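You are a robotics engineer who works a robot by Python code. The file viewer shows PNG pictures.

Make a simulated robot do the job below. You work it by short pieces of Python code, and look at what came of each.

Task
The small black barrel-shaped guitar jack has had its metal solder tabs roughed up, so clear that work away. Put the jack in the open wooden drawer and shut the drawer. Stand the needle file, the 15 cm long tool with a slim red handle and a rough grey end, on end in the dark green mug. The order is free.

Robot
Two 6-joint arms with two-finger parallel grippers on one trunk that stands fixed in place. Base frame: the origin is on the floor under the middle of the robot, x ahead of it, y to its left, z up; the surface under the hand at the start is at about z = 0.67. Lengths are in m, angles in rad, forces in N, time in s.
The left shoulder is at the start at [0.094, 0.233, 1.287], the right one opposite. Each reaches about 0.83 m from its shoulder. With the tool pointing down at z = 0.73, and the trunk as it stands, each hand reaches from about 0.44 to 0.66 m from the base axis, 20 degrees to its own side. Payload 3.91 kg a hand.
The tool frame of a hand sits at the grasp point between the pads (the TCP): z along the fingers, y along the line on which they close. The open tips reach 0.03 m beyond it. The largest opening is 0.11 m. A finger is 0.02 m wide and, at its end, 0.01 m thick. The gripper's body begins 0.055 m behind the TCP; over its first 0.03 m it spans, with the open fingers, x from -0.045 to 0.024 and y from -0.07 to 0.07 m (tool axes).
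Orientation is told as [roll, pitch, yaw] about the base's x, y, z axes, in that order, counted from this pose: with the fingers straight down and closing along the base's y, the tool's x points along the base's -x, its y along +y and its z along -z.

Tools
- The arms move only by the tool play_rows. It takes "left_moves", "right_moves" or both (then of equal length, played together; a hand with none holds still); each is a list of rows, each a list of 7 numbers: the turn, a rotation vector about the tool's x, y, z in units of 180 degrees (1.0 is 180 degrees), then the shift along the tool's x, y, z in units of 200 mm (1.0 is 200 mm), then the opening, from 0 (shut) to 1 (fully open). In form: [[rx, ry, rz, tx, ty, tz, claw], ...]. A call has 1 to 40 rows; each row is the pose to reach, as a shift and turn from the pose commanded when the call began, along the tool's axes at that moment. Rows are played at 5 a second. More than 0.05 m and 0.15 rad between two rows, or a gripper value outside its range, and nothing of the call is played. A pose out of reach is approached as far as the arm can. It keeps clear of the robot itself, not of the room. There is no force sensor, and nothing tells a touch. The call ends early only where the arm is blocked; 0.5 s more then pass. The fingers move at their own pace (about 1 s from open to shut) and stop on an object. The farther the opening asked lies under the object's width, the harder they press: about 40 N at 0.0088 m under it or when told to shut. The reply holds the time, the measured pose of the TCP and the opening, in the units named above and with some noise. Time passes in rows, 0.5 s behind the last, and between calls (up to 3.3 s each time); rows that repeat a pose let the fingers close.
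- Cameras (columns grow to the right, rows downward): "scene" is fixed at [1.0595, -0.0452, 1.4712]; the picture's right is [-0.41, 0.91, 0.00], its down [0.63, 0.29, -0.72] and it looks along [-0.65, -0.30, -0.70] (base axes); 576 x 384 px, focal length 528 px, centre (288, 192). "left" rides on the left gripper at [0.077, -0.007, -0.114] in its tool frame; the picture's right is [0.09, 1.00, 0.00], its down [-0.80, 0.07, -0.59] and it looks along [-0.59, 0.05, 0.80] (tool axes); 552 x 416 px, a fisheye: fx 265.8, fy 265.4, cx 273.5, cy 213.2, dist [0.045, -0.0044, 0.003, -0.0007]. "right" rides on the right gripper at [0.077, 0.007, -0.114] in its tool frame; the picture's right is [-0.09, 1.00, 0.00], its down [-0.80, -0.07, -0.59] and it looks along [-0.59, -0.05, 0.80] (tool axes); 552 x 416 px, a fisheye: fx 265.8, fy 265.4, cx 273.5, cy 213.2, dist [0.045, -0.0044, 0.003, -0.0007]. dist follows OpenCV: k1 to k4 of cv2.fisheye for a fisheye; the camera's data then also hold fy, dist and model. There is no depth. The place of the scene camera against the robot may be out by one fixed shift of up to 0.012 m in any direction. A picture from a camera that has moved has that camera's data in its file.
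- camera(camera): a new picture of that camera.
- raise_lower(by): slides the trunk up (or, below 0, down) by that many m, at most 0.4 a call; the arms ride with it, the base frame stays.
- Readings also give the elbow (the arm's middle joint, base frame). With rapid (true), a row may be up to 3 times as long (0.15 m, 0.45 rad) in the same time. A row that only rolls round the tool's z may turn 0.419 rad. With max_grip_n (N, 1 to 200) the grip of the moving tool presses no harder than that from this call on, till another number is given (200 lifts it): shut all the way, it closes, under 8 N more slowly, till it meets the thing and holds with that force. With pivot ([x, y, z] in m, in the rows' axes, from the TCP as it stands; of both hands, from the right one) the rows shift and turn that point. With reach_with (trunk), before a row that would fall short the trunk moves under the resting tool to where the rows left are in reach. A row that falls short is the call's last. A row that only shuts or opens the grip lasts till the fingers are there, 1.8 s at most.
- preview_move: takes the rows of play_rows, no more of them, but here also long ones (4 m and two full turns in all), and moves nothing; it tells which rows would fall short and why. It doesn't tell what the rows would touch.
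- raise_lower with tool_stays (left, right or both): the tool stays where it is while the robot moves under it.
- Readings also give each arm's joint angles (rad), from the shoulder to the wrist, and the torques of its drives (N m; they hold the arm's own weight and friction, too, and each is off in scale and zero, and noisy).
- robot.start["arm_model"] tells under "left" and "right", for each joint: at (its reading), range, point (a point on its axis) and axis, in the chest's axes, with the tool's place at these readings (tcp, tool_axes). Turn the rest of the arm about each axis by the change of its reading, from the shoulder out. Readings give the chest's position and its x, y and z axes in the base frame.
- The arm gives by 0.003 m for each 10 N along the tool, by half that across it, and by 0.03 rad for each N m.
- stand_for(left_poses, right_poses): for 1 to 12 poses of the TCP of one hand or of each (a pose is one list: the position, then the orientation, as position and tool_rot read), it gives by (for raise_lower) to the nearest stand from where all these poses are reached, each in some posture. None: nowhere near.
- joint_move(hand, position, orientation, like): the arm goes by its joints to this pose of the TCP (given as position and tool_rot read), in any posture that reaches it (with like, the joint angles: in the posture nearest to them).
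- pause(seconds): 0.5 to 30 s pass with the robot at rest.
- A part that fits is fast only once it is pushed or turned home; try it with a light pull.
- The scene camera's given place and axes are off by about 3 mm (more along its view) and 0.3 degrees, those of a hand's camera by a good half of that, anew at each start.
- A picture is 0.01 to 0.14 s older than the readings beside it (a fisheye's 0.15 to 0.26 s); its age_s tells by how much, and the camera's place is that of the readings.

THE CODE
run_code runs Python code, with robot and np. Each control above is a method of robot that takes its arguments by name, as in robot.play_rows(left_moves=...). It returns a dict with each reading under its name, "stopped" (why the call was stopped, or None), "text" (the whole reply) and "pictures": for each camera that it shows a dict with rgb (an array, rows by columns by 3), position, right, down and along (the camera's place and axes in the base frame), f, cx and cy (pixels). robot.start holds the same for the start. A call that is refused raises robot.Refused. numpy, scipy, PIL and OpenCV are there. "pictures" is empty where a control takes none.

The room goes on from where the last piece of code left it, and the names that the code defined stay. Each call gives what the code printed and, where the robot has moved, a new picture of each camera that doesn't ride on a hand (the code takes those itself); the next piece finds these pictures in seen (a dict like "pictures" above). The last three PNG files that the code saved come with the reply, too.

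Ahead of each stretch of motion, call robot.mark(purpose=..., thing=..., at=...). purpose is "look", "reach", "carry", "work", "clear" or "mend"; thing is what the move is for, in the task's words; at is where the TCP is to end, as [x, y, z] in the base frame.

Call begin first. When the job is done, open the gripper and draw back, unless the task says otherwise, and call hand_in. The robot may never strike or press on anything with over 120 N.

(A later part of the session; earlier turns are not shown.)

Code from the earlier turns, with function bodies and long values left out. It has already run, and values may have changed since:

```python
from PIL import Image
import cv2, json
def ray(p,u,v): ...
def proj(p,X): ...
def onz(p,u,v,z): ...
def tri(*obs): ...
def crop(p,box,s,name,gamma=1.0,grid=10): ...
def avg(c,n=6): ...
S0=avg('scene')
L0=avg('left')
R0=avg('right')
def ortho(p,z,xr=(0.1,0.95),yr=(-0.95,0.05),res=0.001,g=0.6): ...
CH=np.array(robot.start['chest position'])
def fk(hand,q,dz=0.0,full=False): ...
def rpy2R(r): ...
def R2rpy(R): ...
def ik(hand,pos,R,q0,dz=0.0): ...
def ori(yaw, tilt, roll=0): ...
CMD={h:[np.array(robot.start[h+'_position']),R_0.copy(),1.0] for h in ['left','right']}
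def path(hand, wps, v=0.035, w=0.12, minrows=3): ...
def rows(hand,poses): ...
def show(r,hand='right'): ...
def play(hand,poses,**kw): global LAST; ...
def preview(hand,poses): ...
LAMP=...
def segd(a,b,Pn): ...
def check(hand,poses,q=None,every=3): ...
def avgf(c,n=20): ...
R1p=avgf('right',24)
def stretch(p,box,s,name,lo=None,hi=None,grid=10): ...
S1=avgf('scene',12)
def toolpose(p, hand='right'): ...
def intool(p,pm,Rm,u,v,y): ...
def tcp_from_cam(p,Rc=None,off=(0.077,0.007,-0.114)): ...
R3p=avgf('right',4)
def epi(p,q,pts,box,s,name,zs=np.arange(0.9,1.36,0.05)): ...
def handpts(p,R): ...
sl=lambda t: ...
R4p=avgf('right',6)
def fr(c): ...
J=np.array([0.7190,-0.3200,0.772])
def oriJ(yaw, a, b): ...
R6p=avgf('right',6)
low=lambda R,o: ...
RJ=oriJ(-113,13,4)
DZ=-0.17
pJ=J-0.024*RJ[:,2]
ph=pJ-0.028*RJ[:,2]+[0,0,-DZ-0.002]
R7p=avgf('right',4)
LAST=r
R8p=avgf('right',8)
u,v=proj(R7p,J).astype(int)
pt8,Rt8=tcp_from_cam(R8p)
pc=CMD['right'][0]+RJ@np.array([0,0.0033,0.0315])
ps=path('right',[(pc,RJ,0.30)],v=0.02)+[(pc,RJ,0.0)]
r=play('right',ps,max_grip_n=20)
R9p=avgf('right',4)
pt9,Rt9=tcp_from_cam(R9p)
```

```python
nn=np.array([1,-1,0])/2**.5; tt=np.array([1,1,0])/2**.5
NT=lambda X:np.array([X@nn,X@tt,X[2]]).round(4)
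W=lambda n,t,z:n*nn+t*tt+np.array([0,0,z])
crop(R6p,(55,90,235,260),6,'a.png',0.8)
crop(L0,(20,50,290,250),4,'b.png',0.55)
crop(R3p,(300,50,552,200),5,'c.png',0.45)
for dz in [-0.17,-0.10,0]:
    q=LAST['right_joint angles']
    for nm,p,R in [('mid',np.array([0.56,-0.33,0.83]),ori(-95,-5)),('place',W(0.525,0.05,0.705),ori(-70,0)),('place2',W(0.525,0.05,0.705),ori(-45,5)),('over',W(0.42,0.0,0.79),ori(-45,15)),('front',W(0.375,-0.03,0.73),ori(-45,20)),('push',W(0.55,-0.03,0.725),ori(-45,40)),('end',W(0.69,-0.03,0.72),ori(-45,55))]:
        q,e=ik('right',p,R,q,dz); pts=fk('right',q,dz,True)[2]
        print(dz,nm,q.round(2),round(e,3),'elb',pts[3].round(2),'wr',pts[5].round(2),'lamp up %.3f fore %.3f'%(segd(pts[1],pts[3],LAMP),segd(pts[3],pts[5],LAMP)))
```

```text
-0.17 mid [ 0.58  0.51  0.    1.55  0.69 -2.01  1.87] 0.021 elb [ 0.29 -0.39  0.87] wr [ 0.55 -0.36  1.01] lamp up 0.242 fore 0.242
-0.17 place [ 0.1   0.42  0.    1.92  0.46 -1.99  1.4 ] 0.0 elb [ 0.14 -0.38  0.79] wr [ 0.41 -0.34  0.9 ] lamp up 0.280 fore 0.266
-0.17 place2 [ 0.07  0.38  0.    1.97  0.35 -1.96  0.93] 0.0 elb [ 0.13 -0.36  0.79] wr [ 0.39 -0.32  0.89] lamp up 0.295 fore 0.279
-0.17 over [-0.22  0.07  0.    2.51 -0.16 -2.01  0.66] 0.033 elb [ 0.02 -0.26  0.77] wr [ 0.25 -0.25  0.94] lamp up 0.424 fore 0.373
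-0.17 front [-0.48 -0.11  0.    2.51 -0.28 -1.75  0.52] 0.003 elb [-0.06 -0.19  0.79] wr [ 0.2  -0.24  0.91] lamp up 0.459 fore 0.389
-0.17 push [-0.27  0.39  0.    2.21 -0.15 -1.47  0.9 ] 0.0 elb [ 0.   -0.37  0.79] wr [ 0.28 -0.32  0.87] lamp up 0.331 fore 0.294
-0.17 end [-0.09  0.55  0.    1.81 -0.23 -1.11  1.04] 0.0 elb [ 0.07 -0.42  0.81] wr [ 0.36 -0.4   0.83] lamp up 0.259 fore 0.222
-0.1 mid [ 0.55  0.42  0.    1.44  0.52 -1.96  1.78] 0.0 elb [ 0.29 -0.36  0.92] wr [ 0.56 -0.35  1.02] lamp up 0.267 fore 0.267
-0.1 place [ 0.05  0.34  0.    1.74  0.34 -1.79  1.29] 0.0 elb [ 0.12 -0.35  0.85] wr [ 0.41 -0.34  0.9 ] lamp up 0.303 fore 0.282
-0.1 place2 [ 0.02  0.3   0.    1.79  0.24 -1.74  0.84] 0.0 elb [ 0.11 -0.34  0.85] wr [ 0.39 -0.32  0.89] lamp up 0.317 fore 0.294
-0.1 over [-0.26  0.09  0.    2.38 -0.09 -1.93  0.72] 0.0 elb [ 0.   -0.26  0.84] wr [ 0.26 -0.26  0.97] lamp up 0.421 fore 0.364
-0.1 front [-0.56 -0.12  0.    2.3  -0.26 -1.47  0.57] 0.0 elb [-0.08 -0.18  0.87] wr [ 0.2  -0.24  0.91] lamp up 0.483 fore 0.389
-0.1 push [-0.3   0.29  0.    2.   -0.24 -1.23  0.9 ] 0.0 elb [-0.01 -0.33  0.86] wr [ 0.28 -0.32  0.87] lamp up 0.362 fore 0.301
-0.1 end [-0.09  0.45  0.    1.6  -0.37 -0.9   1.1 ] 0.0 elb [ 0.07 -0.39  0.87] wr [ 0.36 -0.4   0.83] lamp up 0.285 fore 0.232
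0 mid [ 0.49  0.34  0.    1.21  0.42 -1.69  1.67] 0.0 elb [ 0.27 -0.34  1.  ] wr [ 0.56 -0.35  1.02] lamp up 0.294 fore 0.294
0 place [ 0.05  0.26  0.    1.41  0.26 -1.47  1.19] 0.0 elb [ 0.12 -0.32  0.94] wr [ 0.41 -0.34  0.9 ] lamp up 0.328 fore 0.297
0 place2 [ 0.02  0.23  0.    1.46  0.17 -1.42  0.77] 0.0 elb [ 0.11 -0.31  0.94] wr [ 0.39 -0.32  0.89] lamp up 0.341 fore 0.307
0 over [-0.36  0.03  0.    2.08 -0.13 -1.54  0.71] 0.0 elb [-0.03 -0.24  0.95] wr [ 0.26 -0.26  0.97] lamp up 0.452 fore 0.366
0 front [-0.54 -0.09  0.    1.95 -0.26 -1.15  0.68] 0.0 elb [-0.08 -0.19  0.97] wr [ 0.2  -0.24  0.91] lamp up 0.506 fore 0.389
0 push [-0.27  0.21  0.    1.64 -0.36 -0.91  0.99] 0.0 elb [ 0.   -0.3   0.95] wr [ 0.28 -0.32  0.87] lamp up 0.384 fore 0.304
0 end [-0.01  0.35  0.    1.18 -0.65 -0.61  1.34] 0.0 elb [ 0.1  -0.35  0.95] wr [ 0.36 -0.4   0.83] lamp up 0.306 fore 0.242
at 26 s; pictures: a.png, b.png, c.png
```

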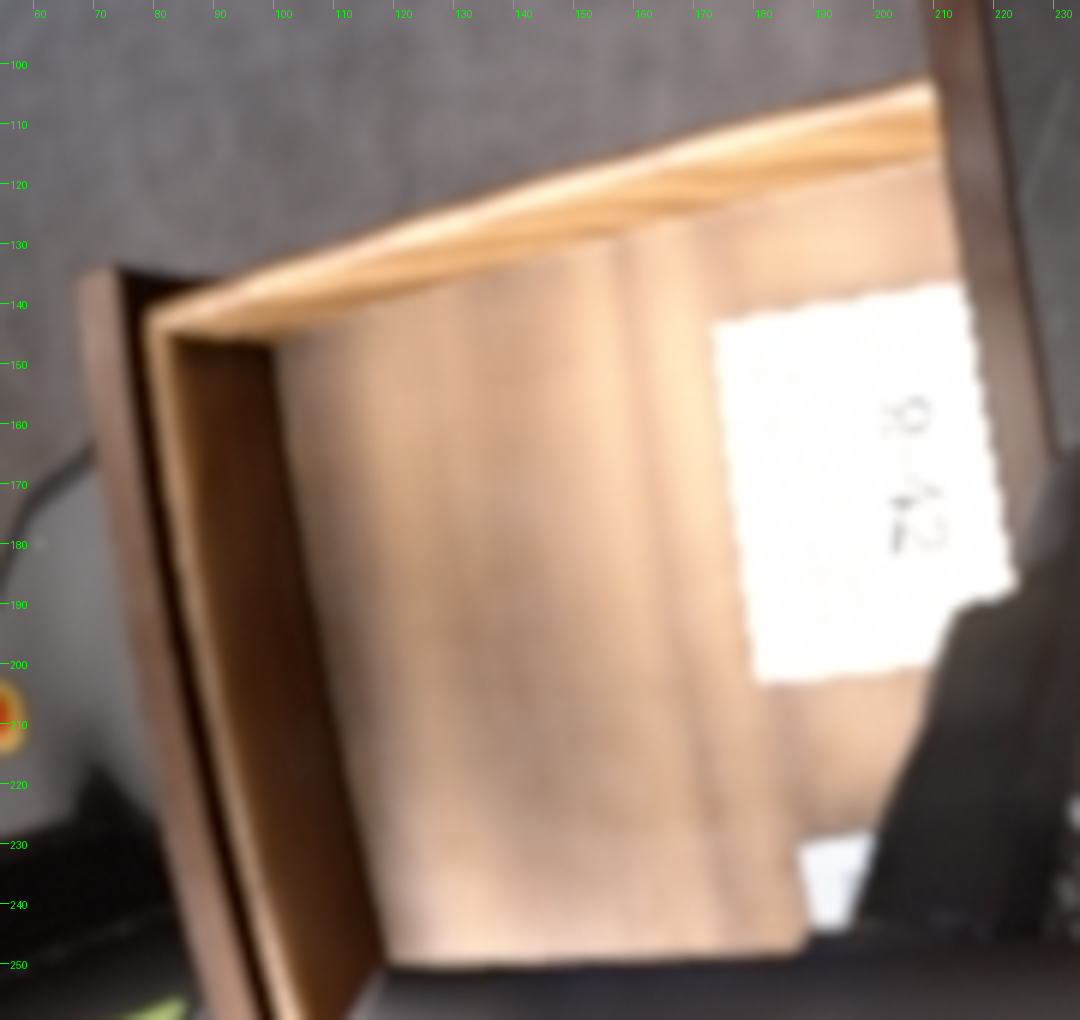

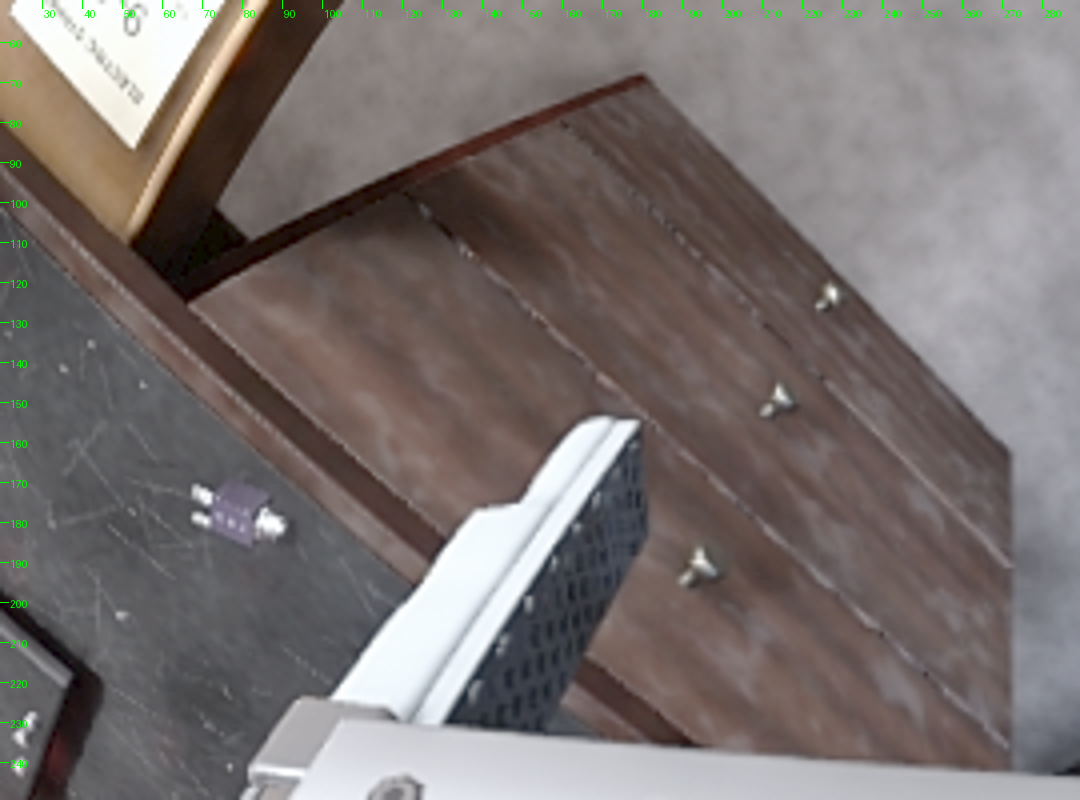

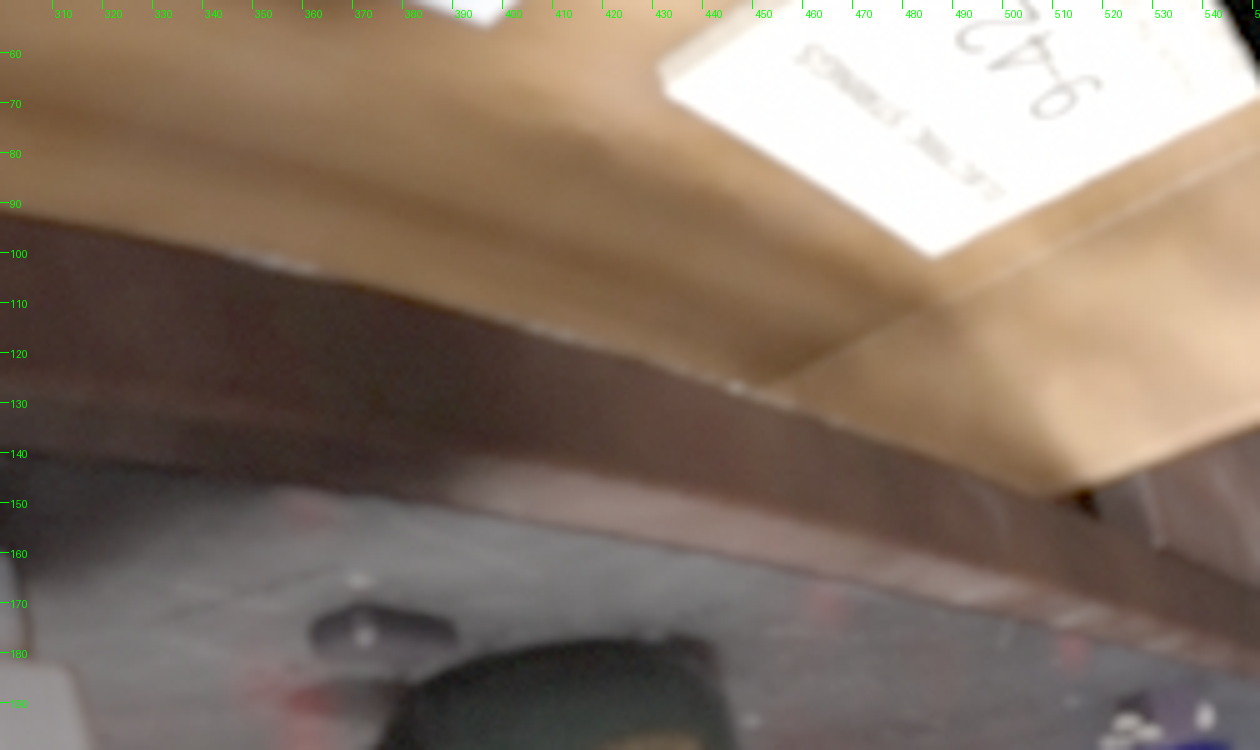

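```python
X=tri((R6p,100,147),(R0,419,137),(R1p,517,68)); print('floor corner',X,NT(X[0]))
X=tri((R6p,82,145),(R0,434,146),(R1p,539,86)); print('top inner corner',X,NT(X[0]))
X=tri((R6p,173.5,143.5),(R0,352,181),(R1p,423,94),(L0,81,43)); print('pack',X,NT(X[0]))
X=tri((R6p,67.5,135.5),(R0,453,148),(S0,370,238.5)); print('front top outer',X,NT(X[0]))
print('floor edge pts',tri((R3p,486,101),(R1p,359,122)))
# far floor corner from scene: under the top corner
tc=onz(S0,266.5,95,0.73); o,d=ray(S0,266.5,112); s=np.linalg.lstsq(d[:2,None],(tc-o)[:2],rcond=None)[0][0]; print('far floor corner',o+s*d,NT(o+s*d))
X=tri((L0,195,191),(R7p,269,18)); print('cab knob',X,NT(X[0]))
X=tri((L0,67,125),(R3p,531,159)); print('cab corner',X,NT(X[0]))
print('edge',[NT(onz(R8p,u,v,0.764)) for u,v in [(247,65),(233,123)]],[NT(onz(R6p,u,v,0.764)) for u,v in [(210,103),(214,137)]])
Rp=oriJ(-70,10,0)
jT=Rt9.T@(np.array([0.7235,-0.3195,0.772])-pt9); print(jT)
CM=[x for x in CMD['right']]
```

```text
floor corner (array([ 0.4235, -0.204 ,  0.6749]), [0.0018, 0.0009, 0.0026]) [0.4437 0.1552 0.6749]
top inner corner (array([ 0.4205, -0.1974,  0.7206]), [0.0022, 0.0026, 0.0041]) [0.4369 0.1578 0.7206]
pack (array([ 0.5126, -0.3385,  0.6781]), [0.0029, 0.0013, 0.0022, 0.001]) [0.6018 0.1231 0.6781]
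front top outer (array([ 0.4213, -0.1693,  0.7378]), [0.0034, 0.0031, 0.002]) [0.4176 0.1782 0.7378]
floor edge pts (array([ 0.5769, -0.4166,  0.6808]), [0.0016, 0.0016])
far floor corner [ 0.0694 -0.5555  0.6786] [ 0.4419 -0.3437  0.6786]
cab knob (array([ 0.8139, -0.1532,  0.6485]), [0.0034, 0.0034]) [0.6838 0.4672 0.6485]
cab corner (array([ 0.64  , -0.3505,  0.7353]), [0.0005, 0.0005]) [0.7004 0.2047 0.7353]
edge [array([0.6972, 0.3412, 0.764 ]), array([0.6983, 0.2987, 0.764 ])] [array([0.7007, 0.1502, 0.764 ]), array([0.6991, 0.1026, 0.764 ])]
[-0.0001  0.0029  0.0263]
at 26 s; pictures: none, as the robot has not moved
```

```python
Rp=oriJ(-72,13,2)
pp=W(0.520,0.03,0.7070)-np.r_[(Rp@jT)[:2],0]
robot.mark(purpose='carry',thing='small black barrel-shaped guitar jack',at=[float(x) for x in pp])
r=robot.raise_lower(by=0.12); LAST=r
for h in CMD: CMD[h][0]=CMD[h][0]+[0,0,0.12]
show(r)
assert r['right_opening']>0.012
ps=path('right',[(np.array([0.54,-0.335,0.865]),oriJ(-90,13,3),0),(pp+[0.015,0,0.075],oriJ(-74,13,2),0),(pp+[0,0,0.012],Rp,0)],v=0.038)
ps+=[(pp+[0,0,0.004],Rp,0),(pp,Rp,0)]
check('right',ps,every=2)
pv_=preview('right',ps)
if 'every row is in reach' in pv_['text']:
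    r=play('right',ps)
    R10=avgf('right',4); S10=avgf('scene',4); print(tcp_from_cam(R10)[0])
    crop(R10,(0,0,552,416),2,'a.png',0.8,50)
    crop(S10,(230,160,350,270),8,'b.png',0.7)
```

```text
t 27.9 stopped None pos [0.7178, -0.3249, 0.9147] rot [0.064, 0.224, -1.971] open 0.0162
 cmd [ 0.7189 -0.325   0.9133] [ 0.07   0.227 -1.972] q [0.997, 0.4, 0.0, 0.684, 0.525, -1.574, 1.909] tq [21.81, 7.96, 0.75, 5.64, 0.28, -0.03, 0.11] elbow [0.3951, -0.3256, 1.0832] chest [0.0067, -0.0021, 1.2272]
0 [ 0.707 -0.325  0.912] [ 0.97  0.4   0.    0.71  0.54 -1.58  1.88] 0.0 lamp: fore 0.358 hand 0.530 cam 0.595 elb [ 0.39 -0.33  1.07]
2 [ 0.641 -0.328  0.898] [ 0.74  0.44  0.    1.12  0.62 -1.76  1.84] 0.0 lamp: fore 0.295 hand 0.474 cam 0.536 elb [ 0.34 -0.36  1.01]
4 [ 0.569 -0.333  0.876] [ 0.53  0.48  0.    1.4   0.71 -1.84  1.77] 0.0 lamp: fore 0.250 hand 0.414 cam 0.473 elb [ 0.28 -0.38  0.97]
6 [ 0.499 -0.34   0.849] [ 0.34  0.52  0.    1.6   0.78 -1.86  1.67] 0.0 lamp: fore 0.227 hand 0.358 cam 0.415 elb [ 0.22 -0.4   0.95]
8 [ 0.433 -0.35   0.814] [ 0.15  0.55  0.    1.73  0.81 -1.82  1.54] 0.0 lamp: fore 0.217 hand 0.305 cam 0.366 elb [ 0.15 -0.42  0.94]
10 [ 0.392 -0.353  0.753] [ 0.02  0.5   0.    1.68  0.74 -1.71  1.36] 0.0 lamp: fore 0.226 hand 0.275 cam 0.343 elb [ 0.11 -0.4   0.92]
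12 [ 0.387 -0.353  0.719] [ 0.01  0.46  0.    1.59  0.69 -1.63  1.28] 0.0 lamp: fore 0.233 hand 0.273 cam 0.341 elb [ 0.1  -0.39  0.91]
14 [ 0.387 -0.353  0.707] [ 0.01  0.45  0.    1.55  0.67 -1.6   1.26] 0.0 lamp: fore 0.236 hand 0.273 cam 0.341 elb [ 0.1  -0.39  0.91]
15 every row is in reach
t 31.7 stopped None pos [0.3868, -0.3527, 0.7097] rot [0.031, 0.226, -1.257] open 0.0162
 cmd [ 0.3871 -0.3532  0.707 ] [ 0.035  0.227 -1.257] q [0.0, 0.445, 0.0, 1.583, 0.668, -1.618, 1.272] tq [7.63, 7.93, 0.7, 4.77, 0.37, -0.18, 0.03] elbow [0.0994, -0.3854, 0.9147] chest [0.0047, -0.0022, 1.2263]
[ 0.3864 -0.3524  0.7107]
at 32 s; pictures: scene, a.png, b.png
```

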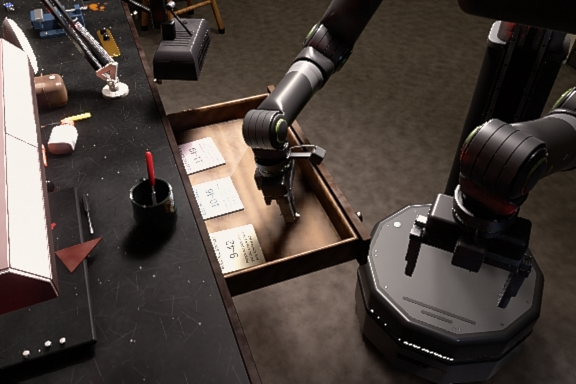

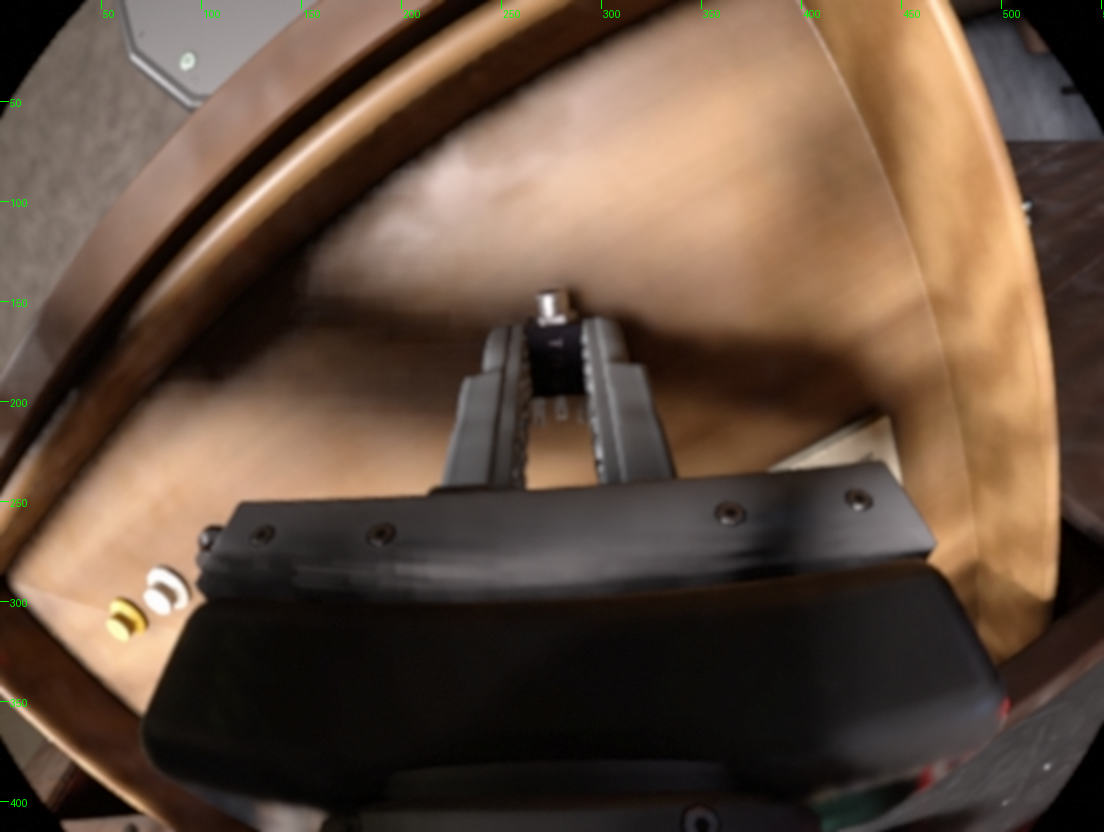

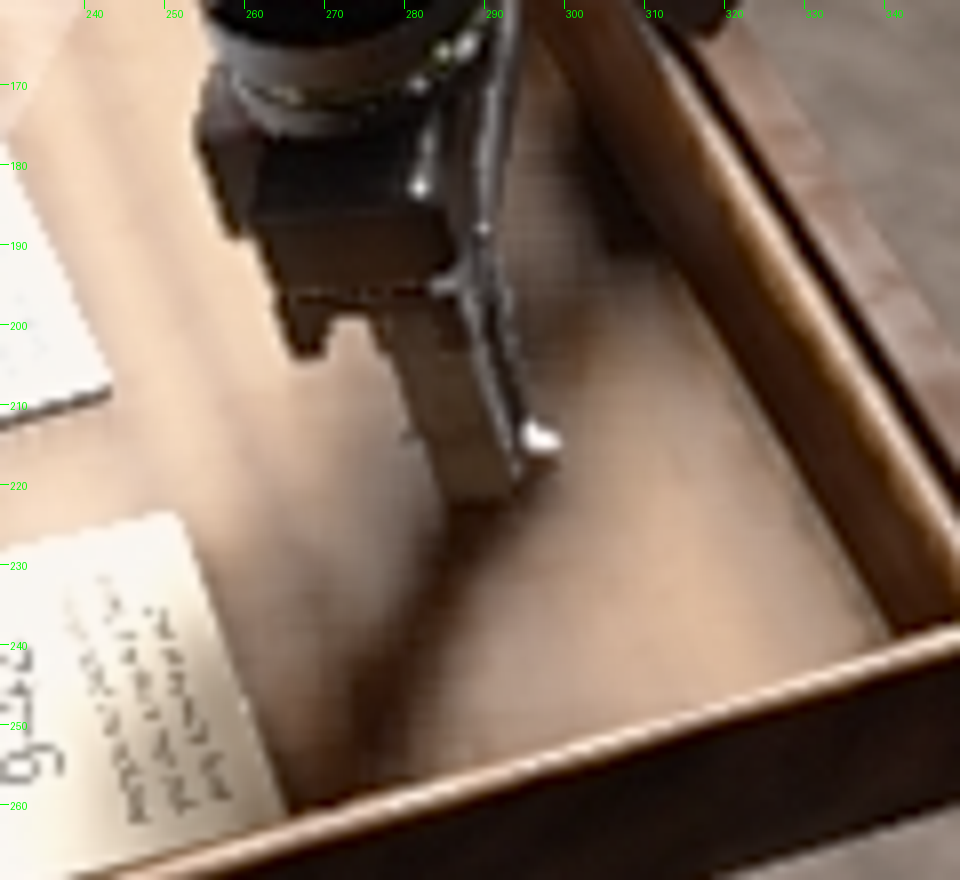

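```python
X=tri((R10,444,207.5),(R0,352,181),(R1p,423,94)); print('pack corner',X)
def pushpose(n,a,t=-0.07,z=0.706):
    R=ori(-45,a); return W(n,t,z)-R@np.array([-0.01,0,0.03]),R
pd=pp-[0,0,0.002]
pu=pd-0.03*Rp[:,2]+[0,0,0.055]
robot.mark(purpose='clear',thing='small black barrel-shaped guitar jack',at=[float(x) for x in pu])
save=[x for x in CMD['right']]
ps=[(pd,Rp,0.0),(pd,Rp,0.31)]
CMD['right']=[pd,Rp,0.31]
ps+=path('right',[(pd-0.03*Rp[:,2],Rp,0.31),(pu+[-0.012,0.0,0],oriJ(-66,5,1),0.31)],v=0.03)
CMD['right']=save
r=play('right',ps)
R11=avgf('right',4); S11=avgf('scene',4)
crop(R11,(150,50,400,260),4,'a.png',0.8,50)
crop(S11,(230,160,350,270),8,'b.png',0.7)
pA,RA=pushpose(0.392,25)
ps=path('right',[(W(0.43,-0.02,0.795),ori(-55,10),0.1),(W(0.378,-0.06,0.785),ori(-47,21),0),(pA,RA,0)],v=0.033)
for p,R,c in ps: print(NT(p+R@[-0.01,0,0.03]),NT(p+R@[0.01,0,0.03]))
check('right',ps); preview('right',ps);
```

```text
pack corner (array([ 0.5105, -0.3388,  0.6817]), [0.0011, 0.0006, 0.0016])
t 34.0 stopped None pos [0.3737, -0.3599, 0.7928] rot [0.016, 0.086, -1.153] open 0.0345
 cmd [ 0.3762 -0.3599  0.7892] [ 0.017  0.087 -1.152] q [-0.024, 0.529, 0.0, 1.906, 0.639, -1.836, 1.344] tq [6.44, 7.54, 0.64, 4.5, 0.1, -0.05, 0.11] elbow [0.0934, -0.4114, 0.9259] chest [0.0048, -0.0023, 1.2263]
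[0.5184 0.0075 0.7602] [0.4997 0.0143 0.7615]
[0.4965 0.0018 0.7634] [0.4774 0.0078 0.7634]
[ 0.469  -0.0085  0.7658] [ 0.4496 -0.0038  0.764 ]
[ 0.4436 -0.0235  0.7673] [ 0.4242 -0.0202  0.7637]
[ 0.4204 -0.0415  0.7665] [ 0.4012 -0.0395  0.7612]
[ 0.3992 -0.0596  0.7615] [ 0.3805 -0.0588  0.7545]
[ 0.3924 -0.0676  0.7346] [ 0.3741 -0.0675  0.7265]
[ 0.3917 -0.0696  0.7139] [ 0.3736 -0.0696  0.7055]
[ 0.392 -0.07   0.706] [ 0.3739 -0.07    0.6975]
0 [ 0.368 -0.354  0.791] [-0.03  0.5   0.    1.92  0.59 -1.84  1.31] 0.0 lamp: fore 0.242 hand 0.289 cam 0.346 elb [ 0.09 -0.4   0.92]
3 [ 0.288 -0.318  0.795] [-0.3   0.21  0.    2.25  0.07 -1.85  0.98] 0.0 lamp: fore 0.336 hand 0.316 cam 0.387 elb [-0.01 -0.31  0.89]
6 [ 0.215 -0.31   0.758] [-0.68 -0.05  0.    2.26 -0.23 -1.27  0.64] 0.0 lamp: fore 0.381 hand 0.332 cam 0.416 elb [-0.12 -0.2   0.94]
8 [ 0.212 -0.311  0.729] [-0.69 -0.05  0.    2.16 -0.25 -1.14  0.66] 0.0 lamp: fore 0.383 hand 0.341 cam 0.419 elb [-0.13 -0.2   0.94]
9 every row is in reach
at 34 s; pictures: scene, a.png, b.png
```

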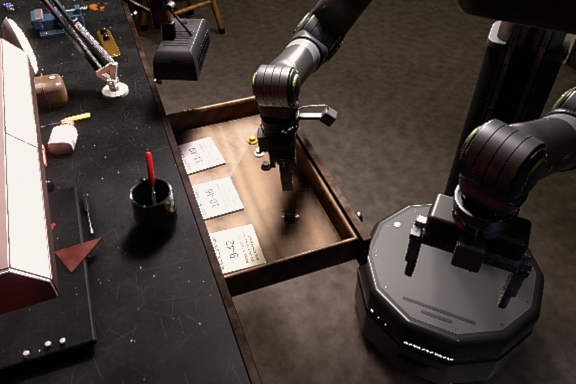

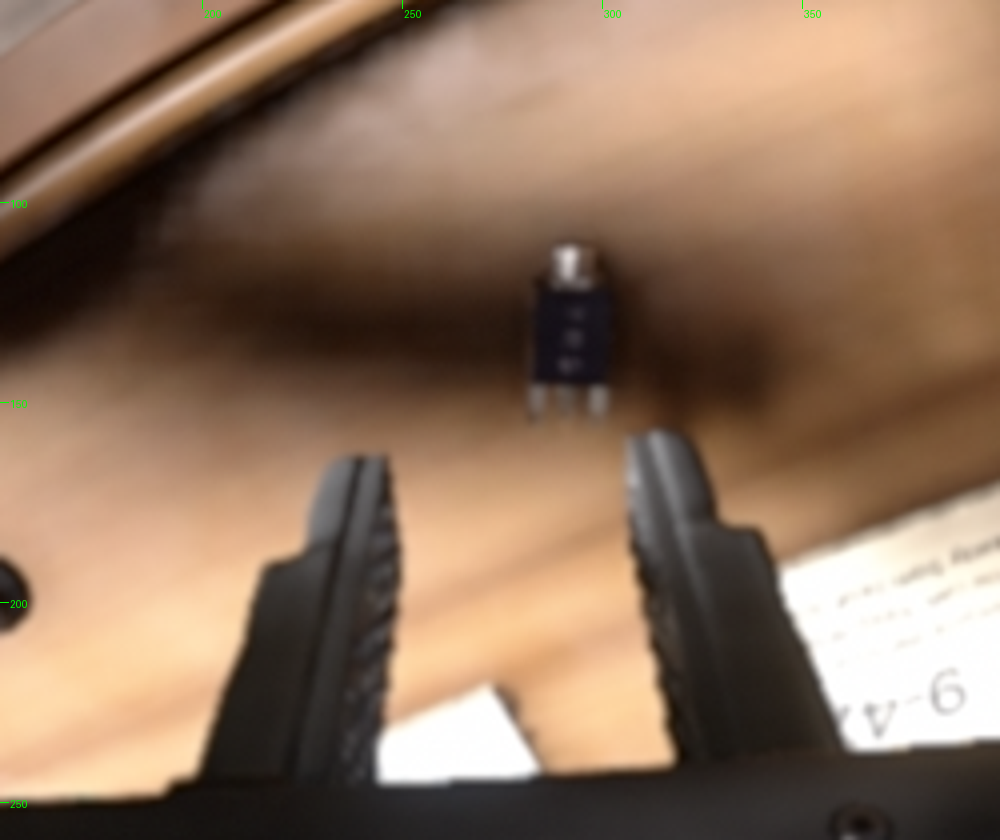

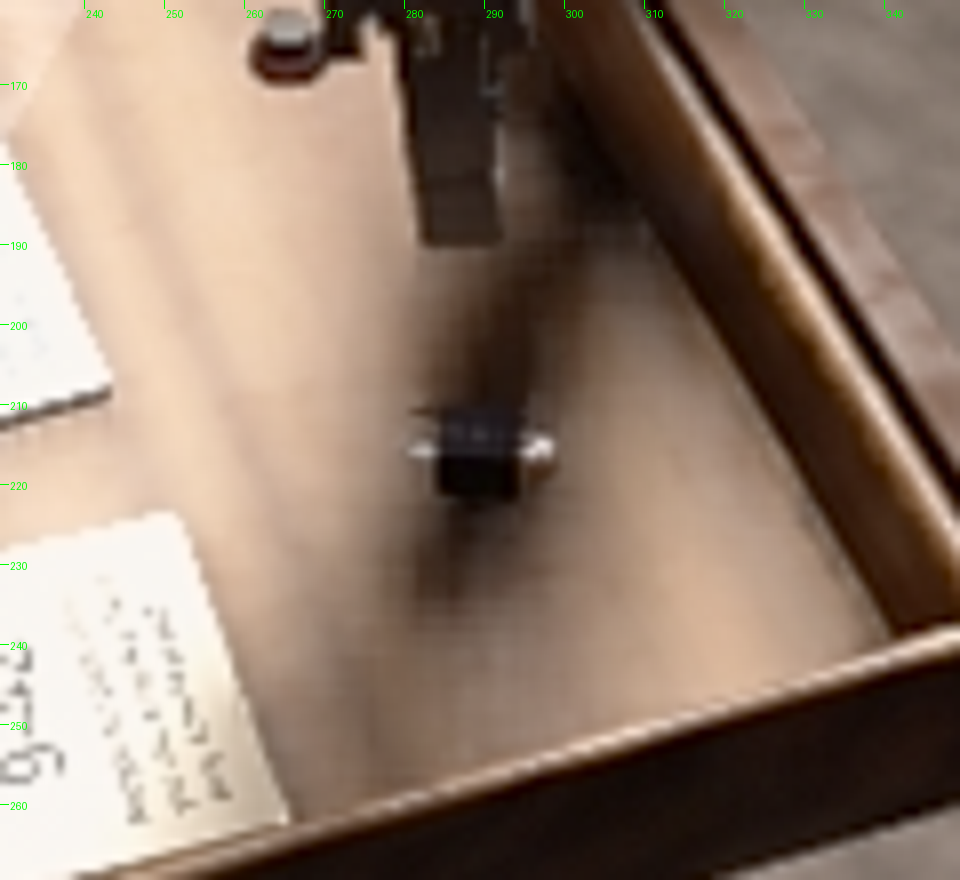

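```python
TP=-0.10
pA,RA=pushpose(0.395,22,TP)
ps=path('right',[(W(0.435,-0.04,0.798),ori(-55,8),0.1),(W(0.383,-0.085,0.785),ori(-47,18),0),(pA,RA,0)],v=0.033)
for p,R,c in ps: print(NT(p+R@[-0.01,0,0.03]),NT(p+R@[0.01,0,0.03]))
q=check('right',ps)
check('right',[(*pushpose(n,a,TP),0) for n,a in [(0.45,27),(0.55,37),(0.65,47),(0.71,52)]],q=q,every=1)
pv_=preview('right',ps)
if 'every row is in reach' in pv_['text']:
    robot.mark(purpose='reach',thing='open wooden drawer',at=[float(x) for x in pA])
    r=play('right',ps)
    R12=avgf('right',4); print(tcp_from_cam(R12)[0])
    crop(R12,(0,0,552,416),2,'a.png',0.6,50)
```

```text
[0.519  0.0048 0.7609] [0.5003 0.0116 0.7622]
[ 0.4984 -0.007   0.7653] [ 0.4793 -0.0011  0.7655]
[ 0.4725 -0.0239  0.7683] [ 0.4531 -0.0192  0.767 ]
[ 0.4482 -0.043   0.7697] [ 0.4287 -0.0396  0.7669]
[ 0.4254 -0.0633  0.7681] [ 0.406  -0.0613  0.7637]
[ 0.404  -0.0834  0.7614] [ 0.3849 -0.0826  0.7554]
[ 0.395  -0.0954  0.7352] [ 0.3763 -0.0953  0.7281]
[ 0.3945 -0.0992  0.7141] [ 0.3759 -0.0992  0.7067]
[ 0.395 -0.1    0.706] [ 0.3765 -0.1     0.6985]
0 [ 0.367 -0.357  0.791] [-0.04  0.51  0.    1.92  0.6  -1.84  1.32] 0.0 lamp: fore 0.239 hand 0.286 cam 0.343 elb [ 0.09 -0.41  0.92]
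3 [ 0.278 -0.336  0.798] [-0.32  0.35  0.    2.25  0.23 -1.84  1.07] 0.0 lamp: fore 0.309 hand 0.296 cam 0.367 elb [-0.01 -0.35  0.91]
6 [ 0.198 -0.333  0.76 ] [-0.7   0.12  0.    2.28 -0.09 -1.33  0.74] 0.0 lamp: fore 0.355 hand 0.313 cam 0.396 elb [-0.14 -0.26  0.95]
8 [ 0.194 -0.336  0.73 ] [-0.71  0.1   0.    2.18 -0.12 -1.19  0.74] 0.0 lamp: fore 0.357 hand 0.320 cam 0.398 elb [-0.14 -0.25  0.95]
0 [ 0.232 -0.373  0.728] [-0.62  0.22  0.    2.1  -0.12 -1.16  0.84] 0.0 lamp: fore 0.324 hand 0.283 cam 0.358 elb [-0.12 -0.3   0.94]
1 [ 0.3   -0.441  0.724] [-0.47  0.38  0.    1.92 -0.16 -1.03  0.98] 0.0 lamp: fore 0.267 hand 0.228 cam 0.293 elb [-0.07 -0.36  0.93]
2 [ 0.369 -0.51   0.719] [-0.31  0.48  0.    1.67 -0.25 -0.84  1.11] 0.0 lamp: fore 0.215 hand 0.194 cam 0.243 elb [-0.01 -0.39  0.93]
3 [ 0.41  -0.552  0.717] [-0.19  0.53  0.    1.48 -0.32 -0.72  1.18] 0.0 lamp: fore 0.186 hand 0.182 cam 0.225 elb [ 0.03 -0.41  0.93]
9 every row is in reach
t 36.2 stopped None pos [0.1921, -0.3345, 0.7334] rot [0.002, -0.381, -0.786] open 0.0
 cmd [ 0.1941 -0.3355  0.7301] [ 0.    -0.384 -0.785] q [-0.726, 0.087, 0.0, 2.19, -0.124, -1.187, 0.728] tq [-4.16, 2.36, 0.83, 5.55, -0.22, 0.07, 0.05] elbow [-0.146, -0.2457, 0.9536] chest [0.004, -0.0009, 1.2271]
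[ 0.1916 -0.3346  0.7339]
at 36 s; pictures: scene, a.png
```

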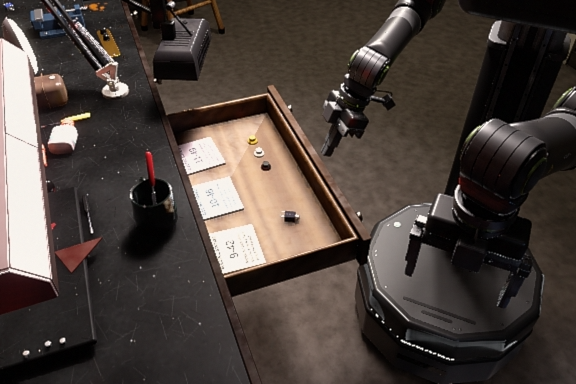

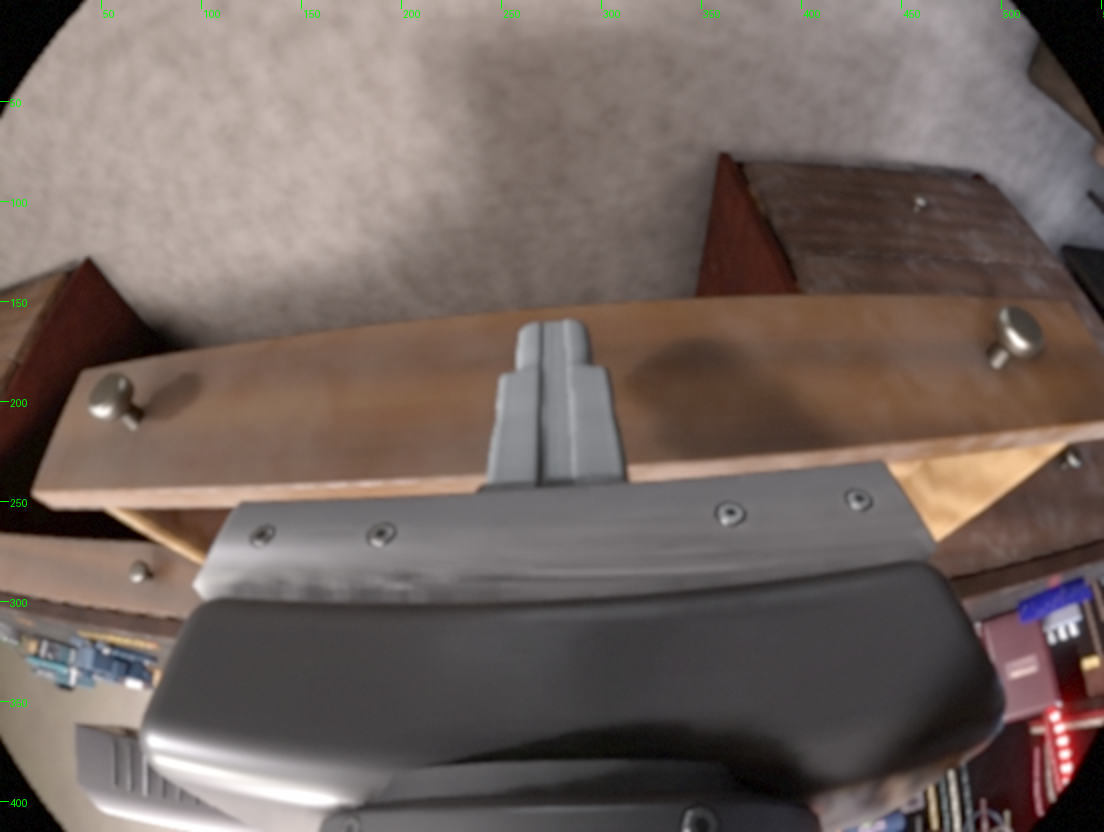

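```python
X=tri((R12,69,285.5),(S0,155.5,80)); print('neighbour knob',NT(X[0]),X[1])
X=tri((R12,55,197),(S0,289.5,107.5)); print('own knob',NT(X[0]),X[1])
X=tri((R12,510,164),(S0,359.5,215),(R0,427,100)); print('own knob 2',NT(X[0]),X[1])
X=tri((R12,16,247),(S0,273,84.5)); print('front corner',NT(X[0]),X[1])
def onn(p,u,v,n):
    o,d=ray(p,u,v); return o+d*(n-o@nn)/(d@nn)
print([NT(onn(R12,u,v,0.4176)) for u,v in [(40,184),(240,157),(400,148),(200,240),(400,226),(66,212),(498,181)]])
pt12,Rt12=tcp_from_cam(R12); print('contact corner now',NT(pt12+Rt12@[-0.01,0,0.03]))
```

```text
neighbour knob [ 0.6841 -0.5619  0.6932] [0.0045, 0.0045]
own knob [ 0.3943 -0.3017  0.6989] [0.0078, 0.0078]
own knob 2 [0.3924 0.0897 0.7013] [0.0036, 0.0031, 0.0036]
front corner [ 0.4154 -0.3678  0.7346] [0.0047, 0.0047]
[array([ 0.4176, -0.3723,  0.6498]), array([ 0.4176, -0.1301,  0.6542]), array([0.4176, 0.0088, 0.6547]), array([ 0.4176, -0.156 ,  0.7299]), array([ 0.4176, -0.0155,  0.7302]), array([ 0.4176, -0.302 ,  0.6941]), array([0.4176, 0.0985, 0.6953])]
contact corner now [ 0.3926 -0.1012  0.7098]
at 36 s; pictures: none, as the robot has not moved
```

```python
steps=[0.011,0.013,0.014,0.018,0.022,0.025,0.026,0.026,0.026,0.026,0.025,0.022,0.018,0.014,0.011,0.008,0.005,0.003]
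ns=0.395+np.cumsum(steps); print(ns[-1])
ps=[]
for n in ns:
    s=(n-0.395)/(ns[-1]-0.395)
    ps.append((*pushpose(n,22+26*s,TP,0.706-0.007*min(1,s*12)),0.0))
pv_=preview('right',ps)
assert 'every row is in reach' in pv_['text']
robot.mark(purpose='work',thing='open wooden drawer',at=[float(x) for x in ps[-1][0]])
r=play('right',ps)
R13=avgf('right',6); S13=avgf('scene',6); pt13,Rt13=tcp_from_cam(R13); print('contact',NT(pt13+Rt13@[-0.01,0,0.03]))
crop(R13,(0,0,552,416),2,'a.png',0.55,50)
crop(S13,(120,40,300,330),4,'b.png',0.6,20)
```

```text
0.708
18 every row is in reach
t 40.0 stopped None pos [0.3995, -0.542, 0.7154] rot [0.001, -0.816, -0.789] open 0.0
 cmd [ 0.4094 -0.5508  0.7116] [-0.    -0.838 -0.785] q [-0.213, 0.539, 0.0, 1.531, -0.178, -0.796, 1.094] tq [12.97, 19.56, 0.76, 4.65, -3.0, 1.18, 0.04] elbow [0.0258, -0.4142, 0.9288] chest [0.0003, 0.001, 1.227]
contact [ 0.6932 -0.1006  0.7016]
at 40 s; pictures: scene, a.png, b.png
```

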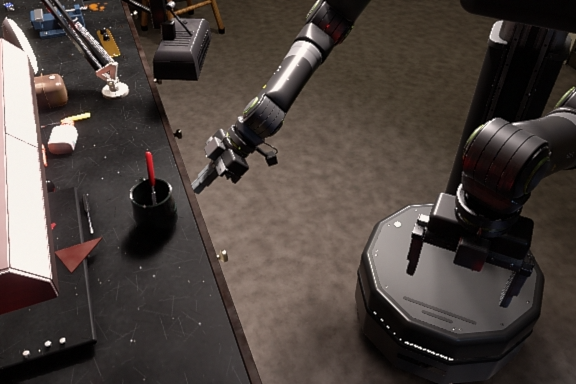

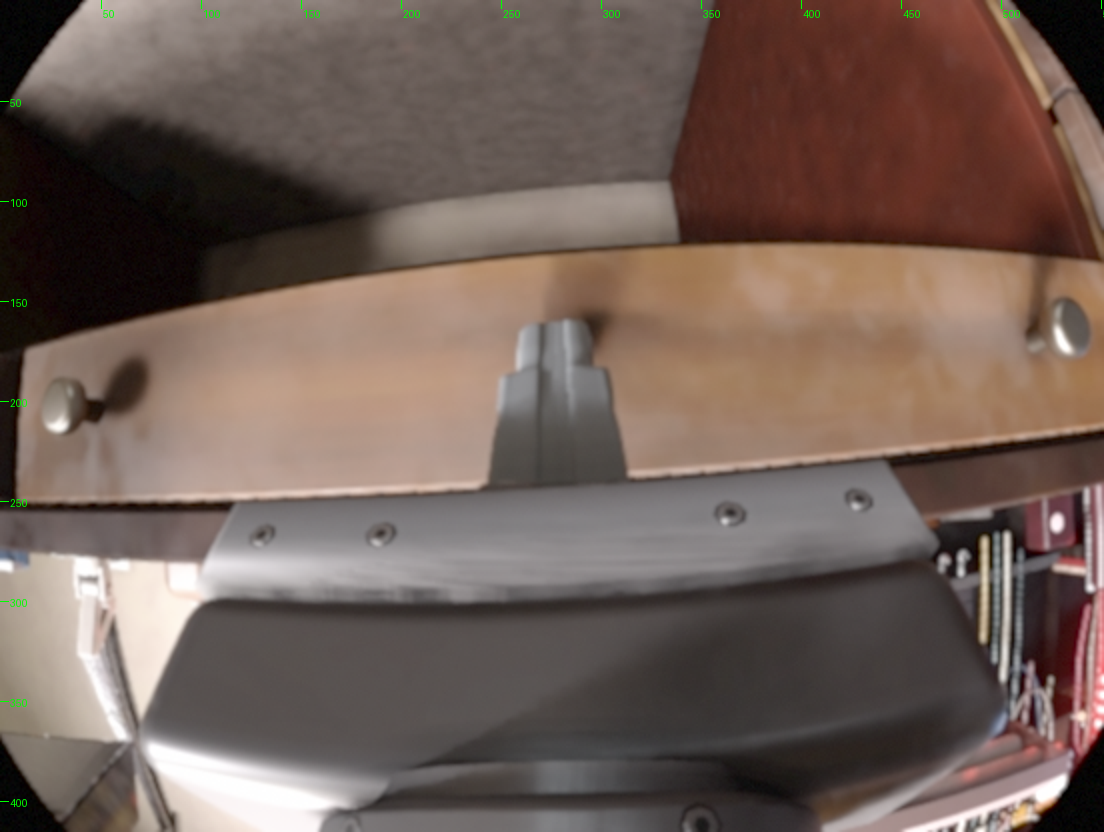

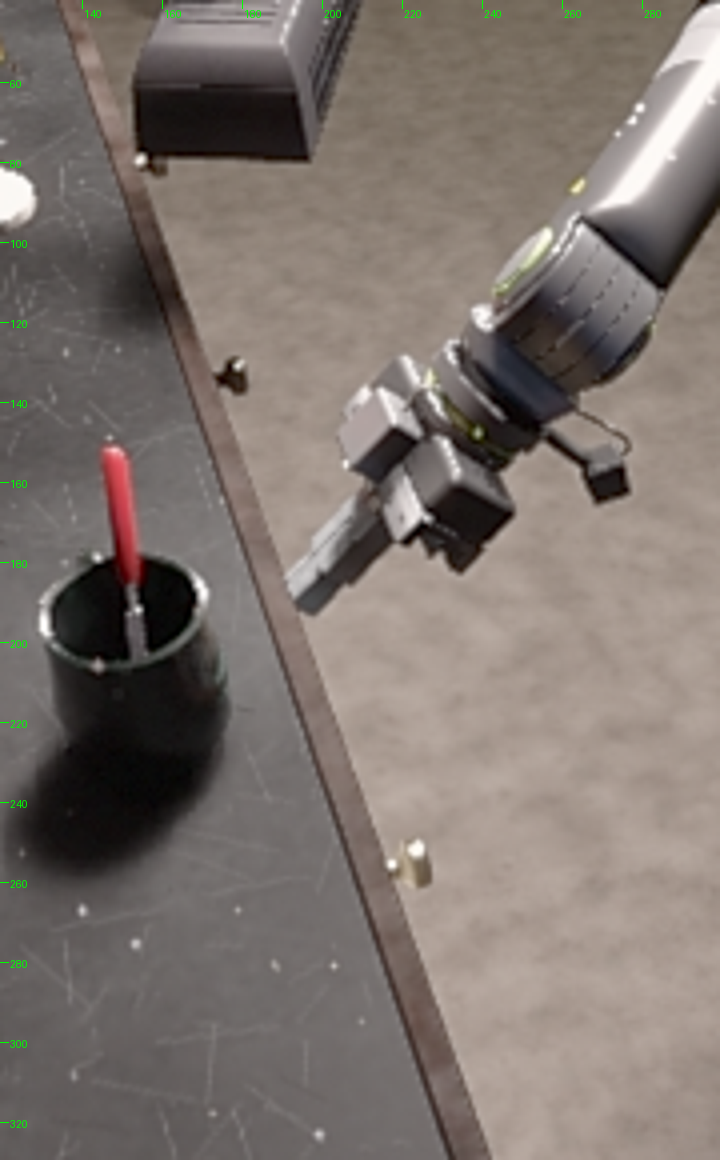

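```python
crop(S13,(140,65,200,150),12,'a.png',0.6,5)
crop(S13,(200,235,245,275),16,'b.png',0.6,5)
print('own1',NT(tri((R13,31,203),(S13,178.3,133))[0]),'own2',NT(tri((R13,535,163),(S13,223.5,255))[0]))
for z in [0.694,0.70]:
    print(z,[NT(onz(S13,u,v,z)) for u,v in [(159,80.5),(178.3,133),(223.5,255)]],[NT(onz(S0,u,v,z)) for u,v in [(289.5,107.5),(359.5,215.5)]])
# force estimate from torques
q=np.array(LAST['right_joint angles']); dz=LAST['chest position'][2]-CH[2]
Jm=np.array([(fk('right',q+1e-4*np.eye(7)[i],dz)[0]-fk('right',q,dz)[0])/1e-4 for i in range(7)])
print('torque per N along push',(Jm@nn).round(3))
crop(R13,(0,130,120,300),7,'c.png',0.45)
```

```text
own1 [ 0.677  -0.3041  0.6985] own2 [0.6714 0.0889 0.698 ]
0.694 [array([ 0.674, -0.563,  0.694]), array([ 0.6739, -0.3162,  0.694 ]), array([0.6731, 0.0832, 0.694 ])] [array([ 0.3876, -0.321 ,  0.694 ]), array([0.3878, 0.0809, 0.694 ])]
0.7 [array([ 0.6748, -0.5531,  0.7   ]), array([ 0.6747, -0.3082,  0.7   ]), array([0.674 , 0.0881, 0.7   ])] [array([ 0.3906, -0.313 ,  0.7   ]), array([0.3909, 0.0859, 0.7   ])]
torque per N along push [ 0.361  0.333  0.     0.034 -0.082  0.06   0.   ]
at 40 s; pictures: a.png, b.png, c.png
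```

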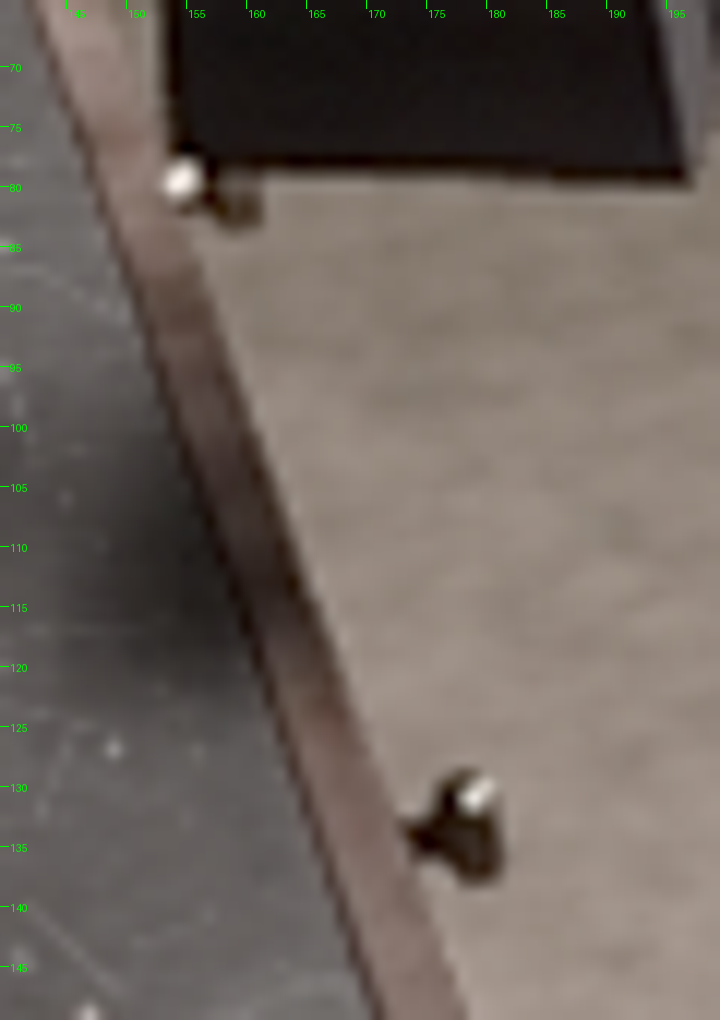

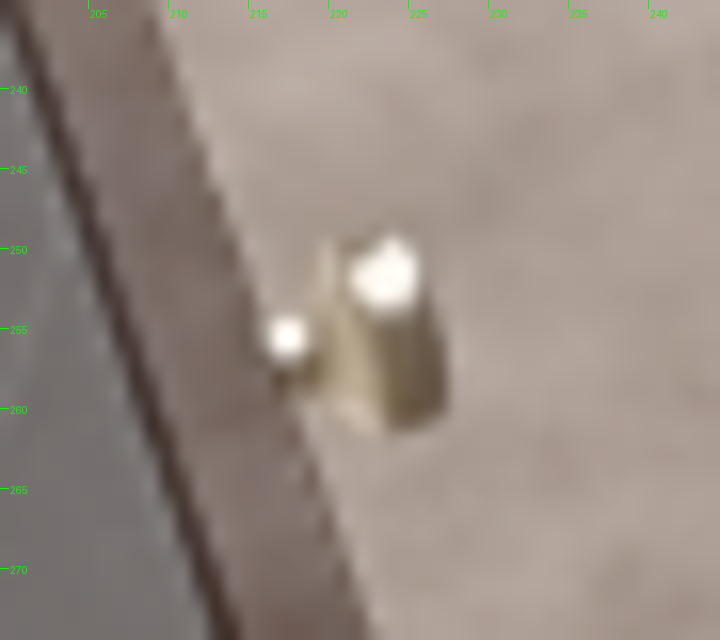

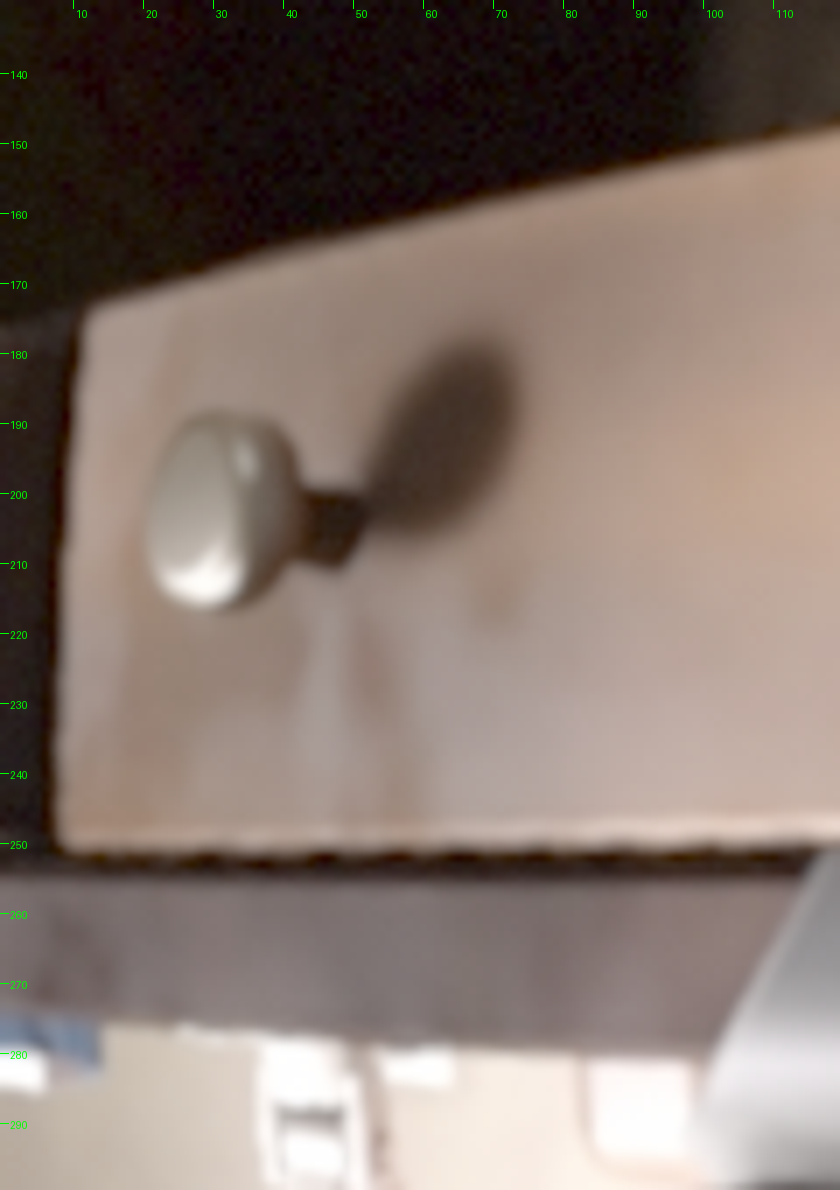

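```python
p1_,R1_=pushpose(0.66,47,TP,0.705); p2_,R2_=pushpose(0.57,36,TP,0.76)
robot.mark(purpose='clear',thing='open wooden drawer',at=[float(x) for x in p2_])
ps=path('right',[(p1_,R1_,0.0),(p2_,R2_,1.0)],v=0.03)
r=play('right',ps)
R14=avgf('right',6); S14=avgf('scene',8)
crop(R14,(0,0,552,416),2,'a.png',0.55,50)
crop(S14,(0,0,300,384),3,'b.png',0.6,20)
d=np.abs(cv2.GaussianBlur(S14['rgb'],(0,0),1)-cv2.GaussianBlur(S0['rgb'].astype(float),(0,0),1)).max(2)
Image.fromarray(np.clip(d*4,0,255).astype(np.uint8)).resize((1152,768)).save('c.png')
```

```text
t 41.9 stopped None pos [0.3113, -0.4564, 0.7833] rot [0.0, -0.626, -0.784] open 0.1102
 cmd [ 0.3142 -0.4556  0.7784] [ 0.    -0.628 -0.785] q [-0.457, 0.541, 0.0, 2.089, -0.019, -1.216, 1.028] tq [-0.52, 7.79, 0.59, 4.98, -0.38, 0.1, 0.12] elbow [-0.058, -0.4082, 0.9535] chest [0.0044, -0.0014, 1.228]
at 42 s; pictures: scene, a.png, b.png, c.png
```

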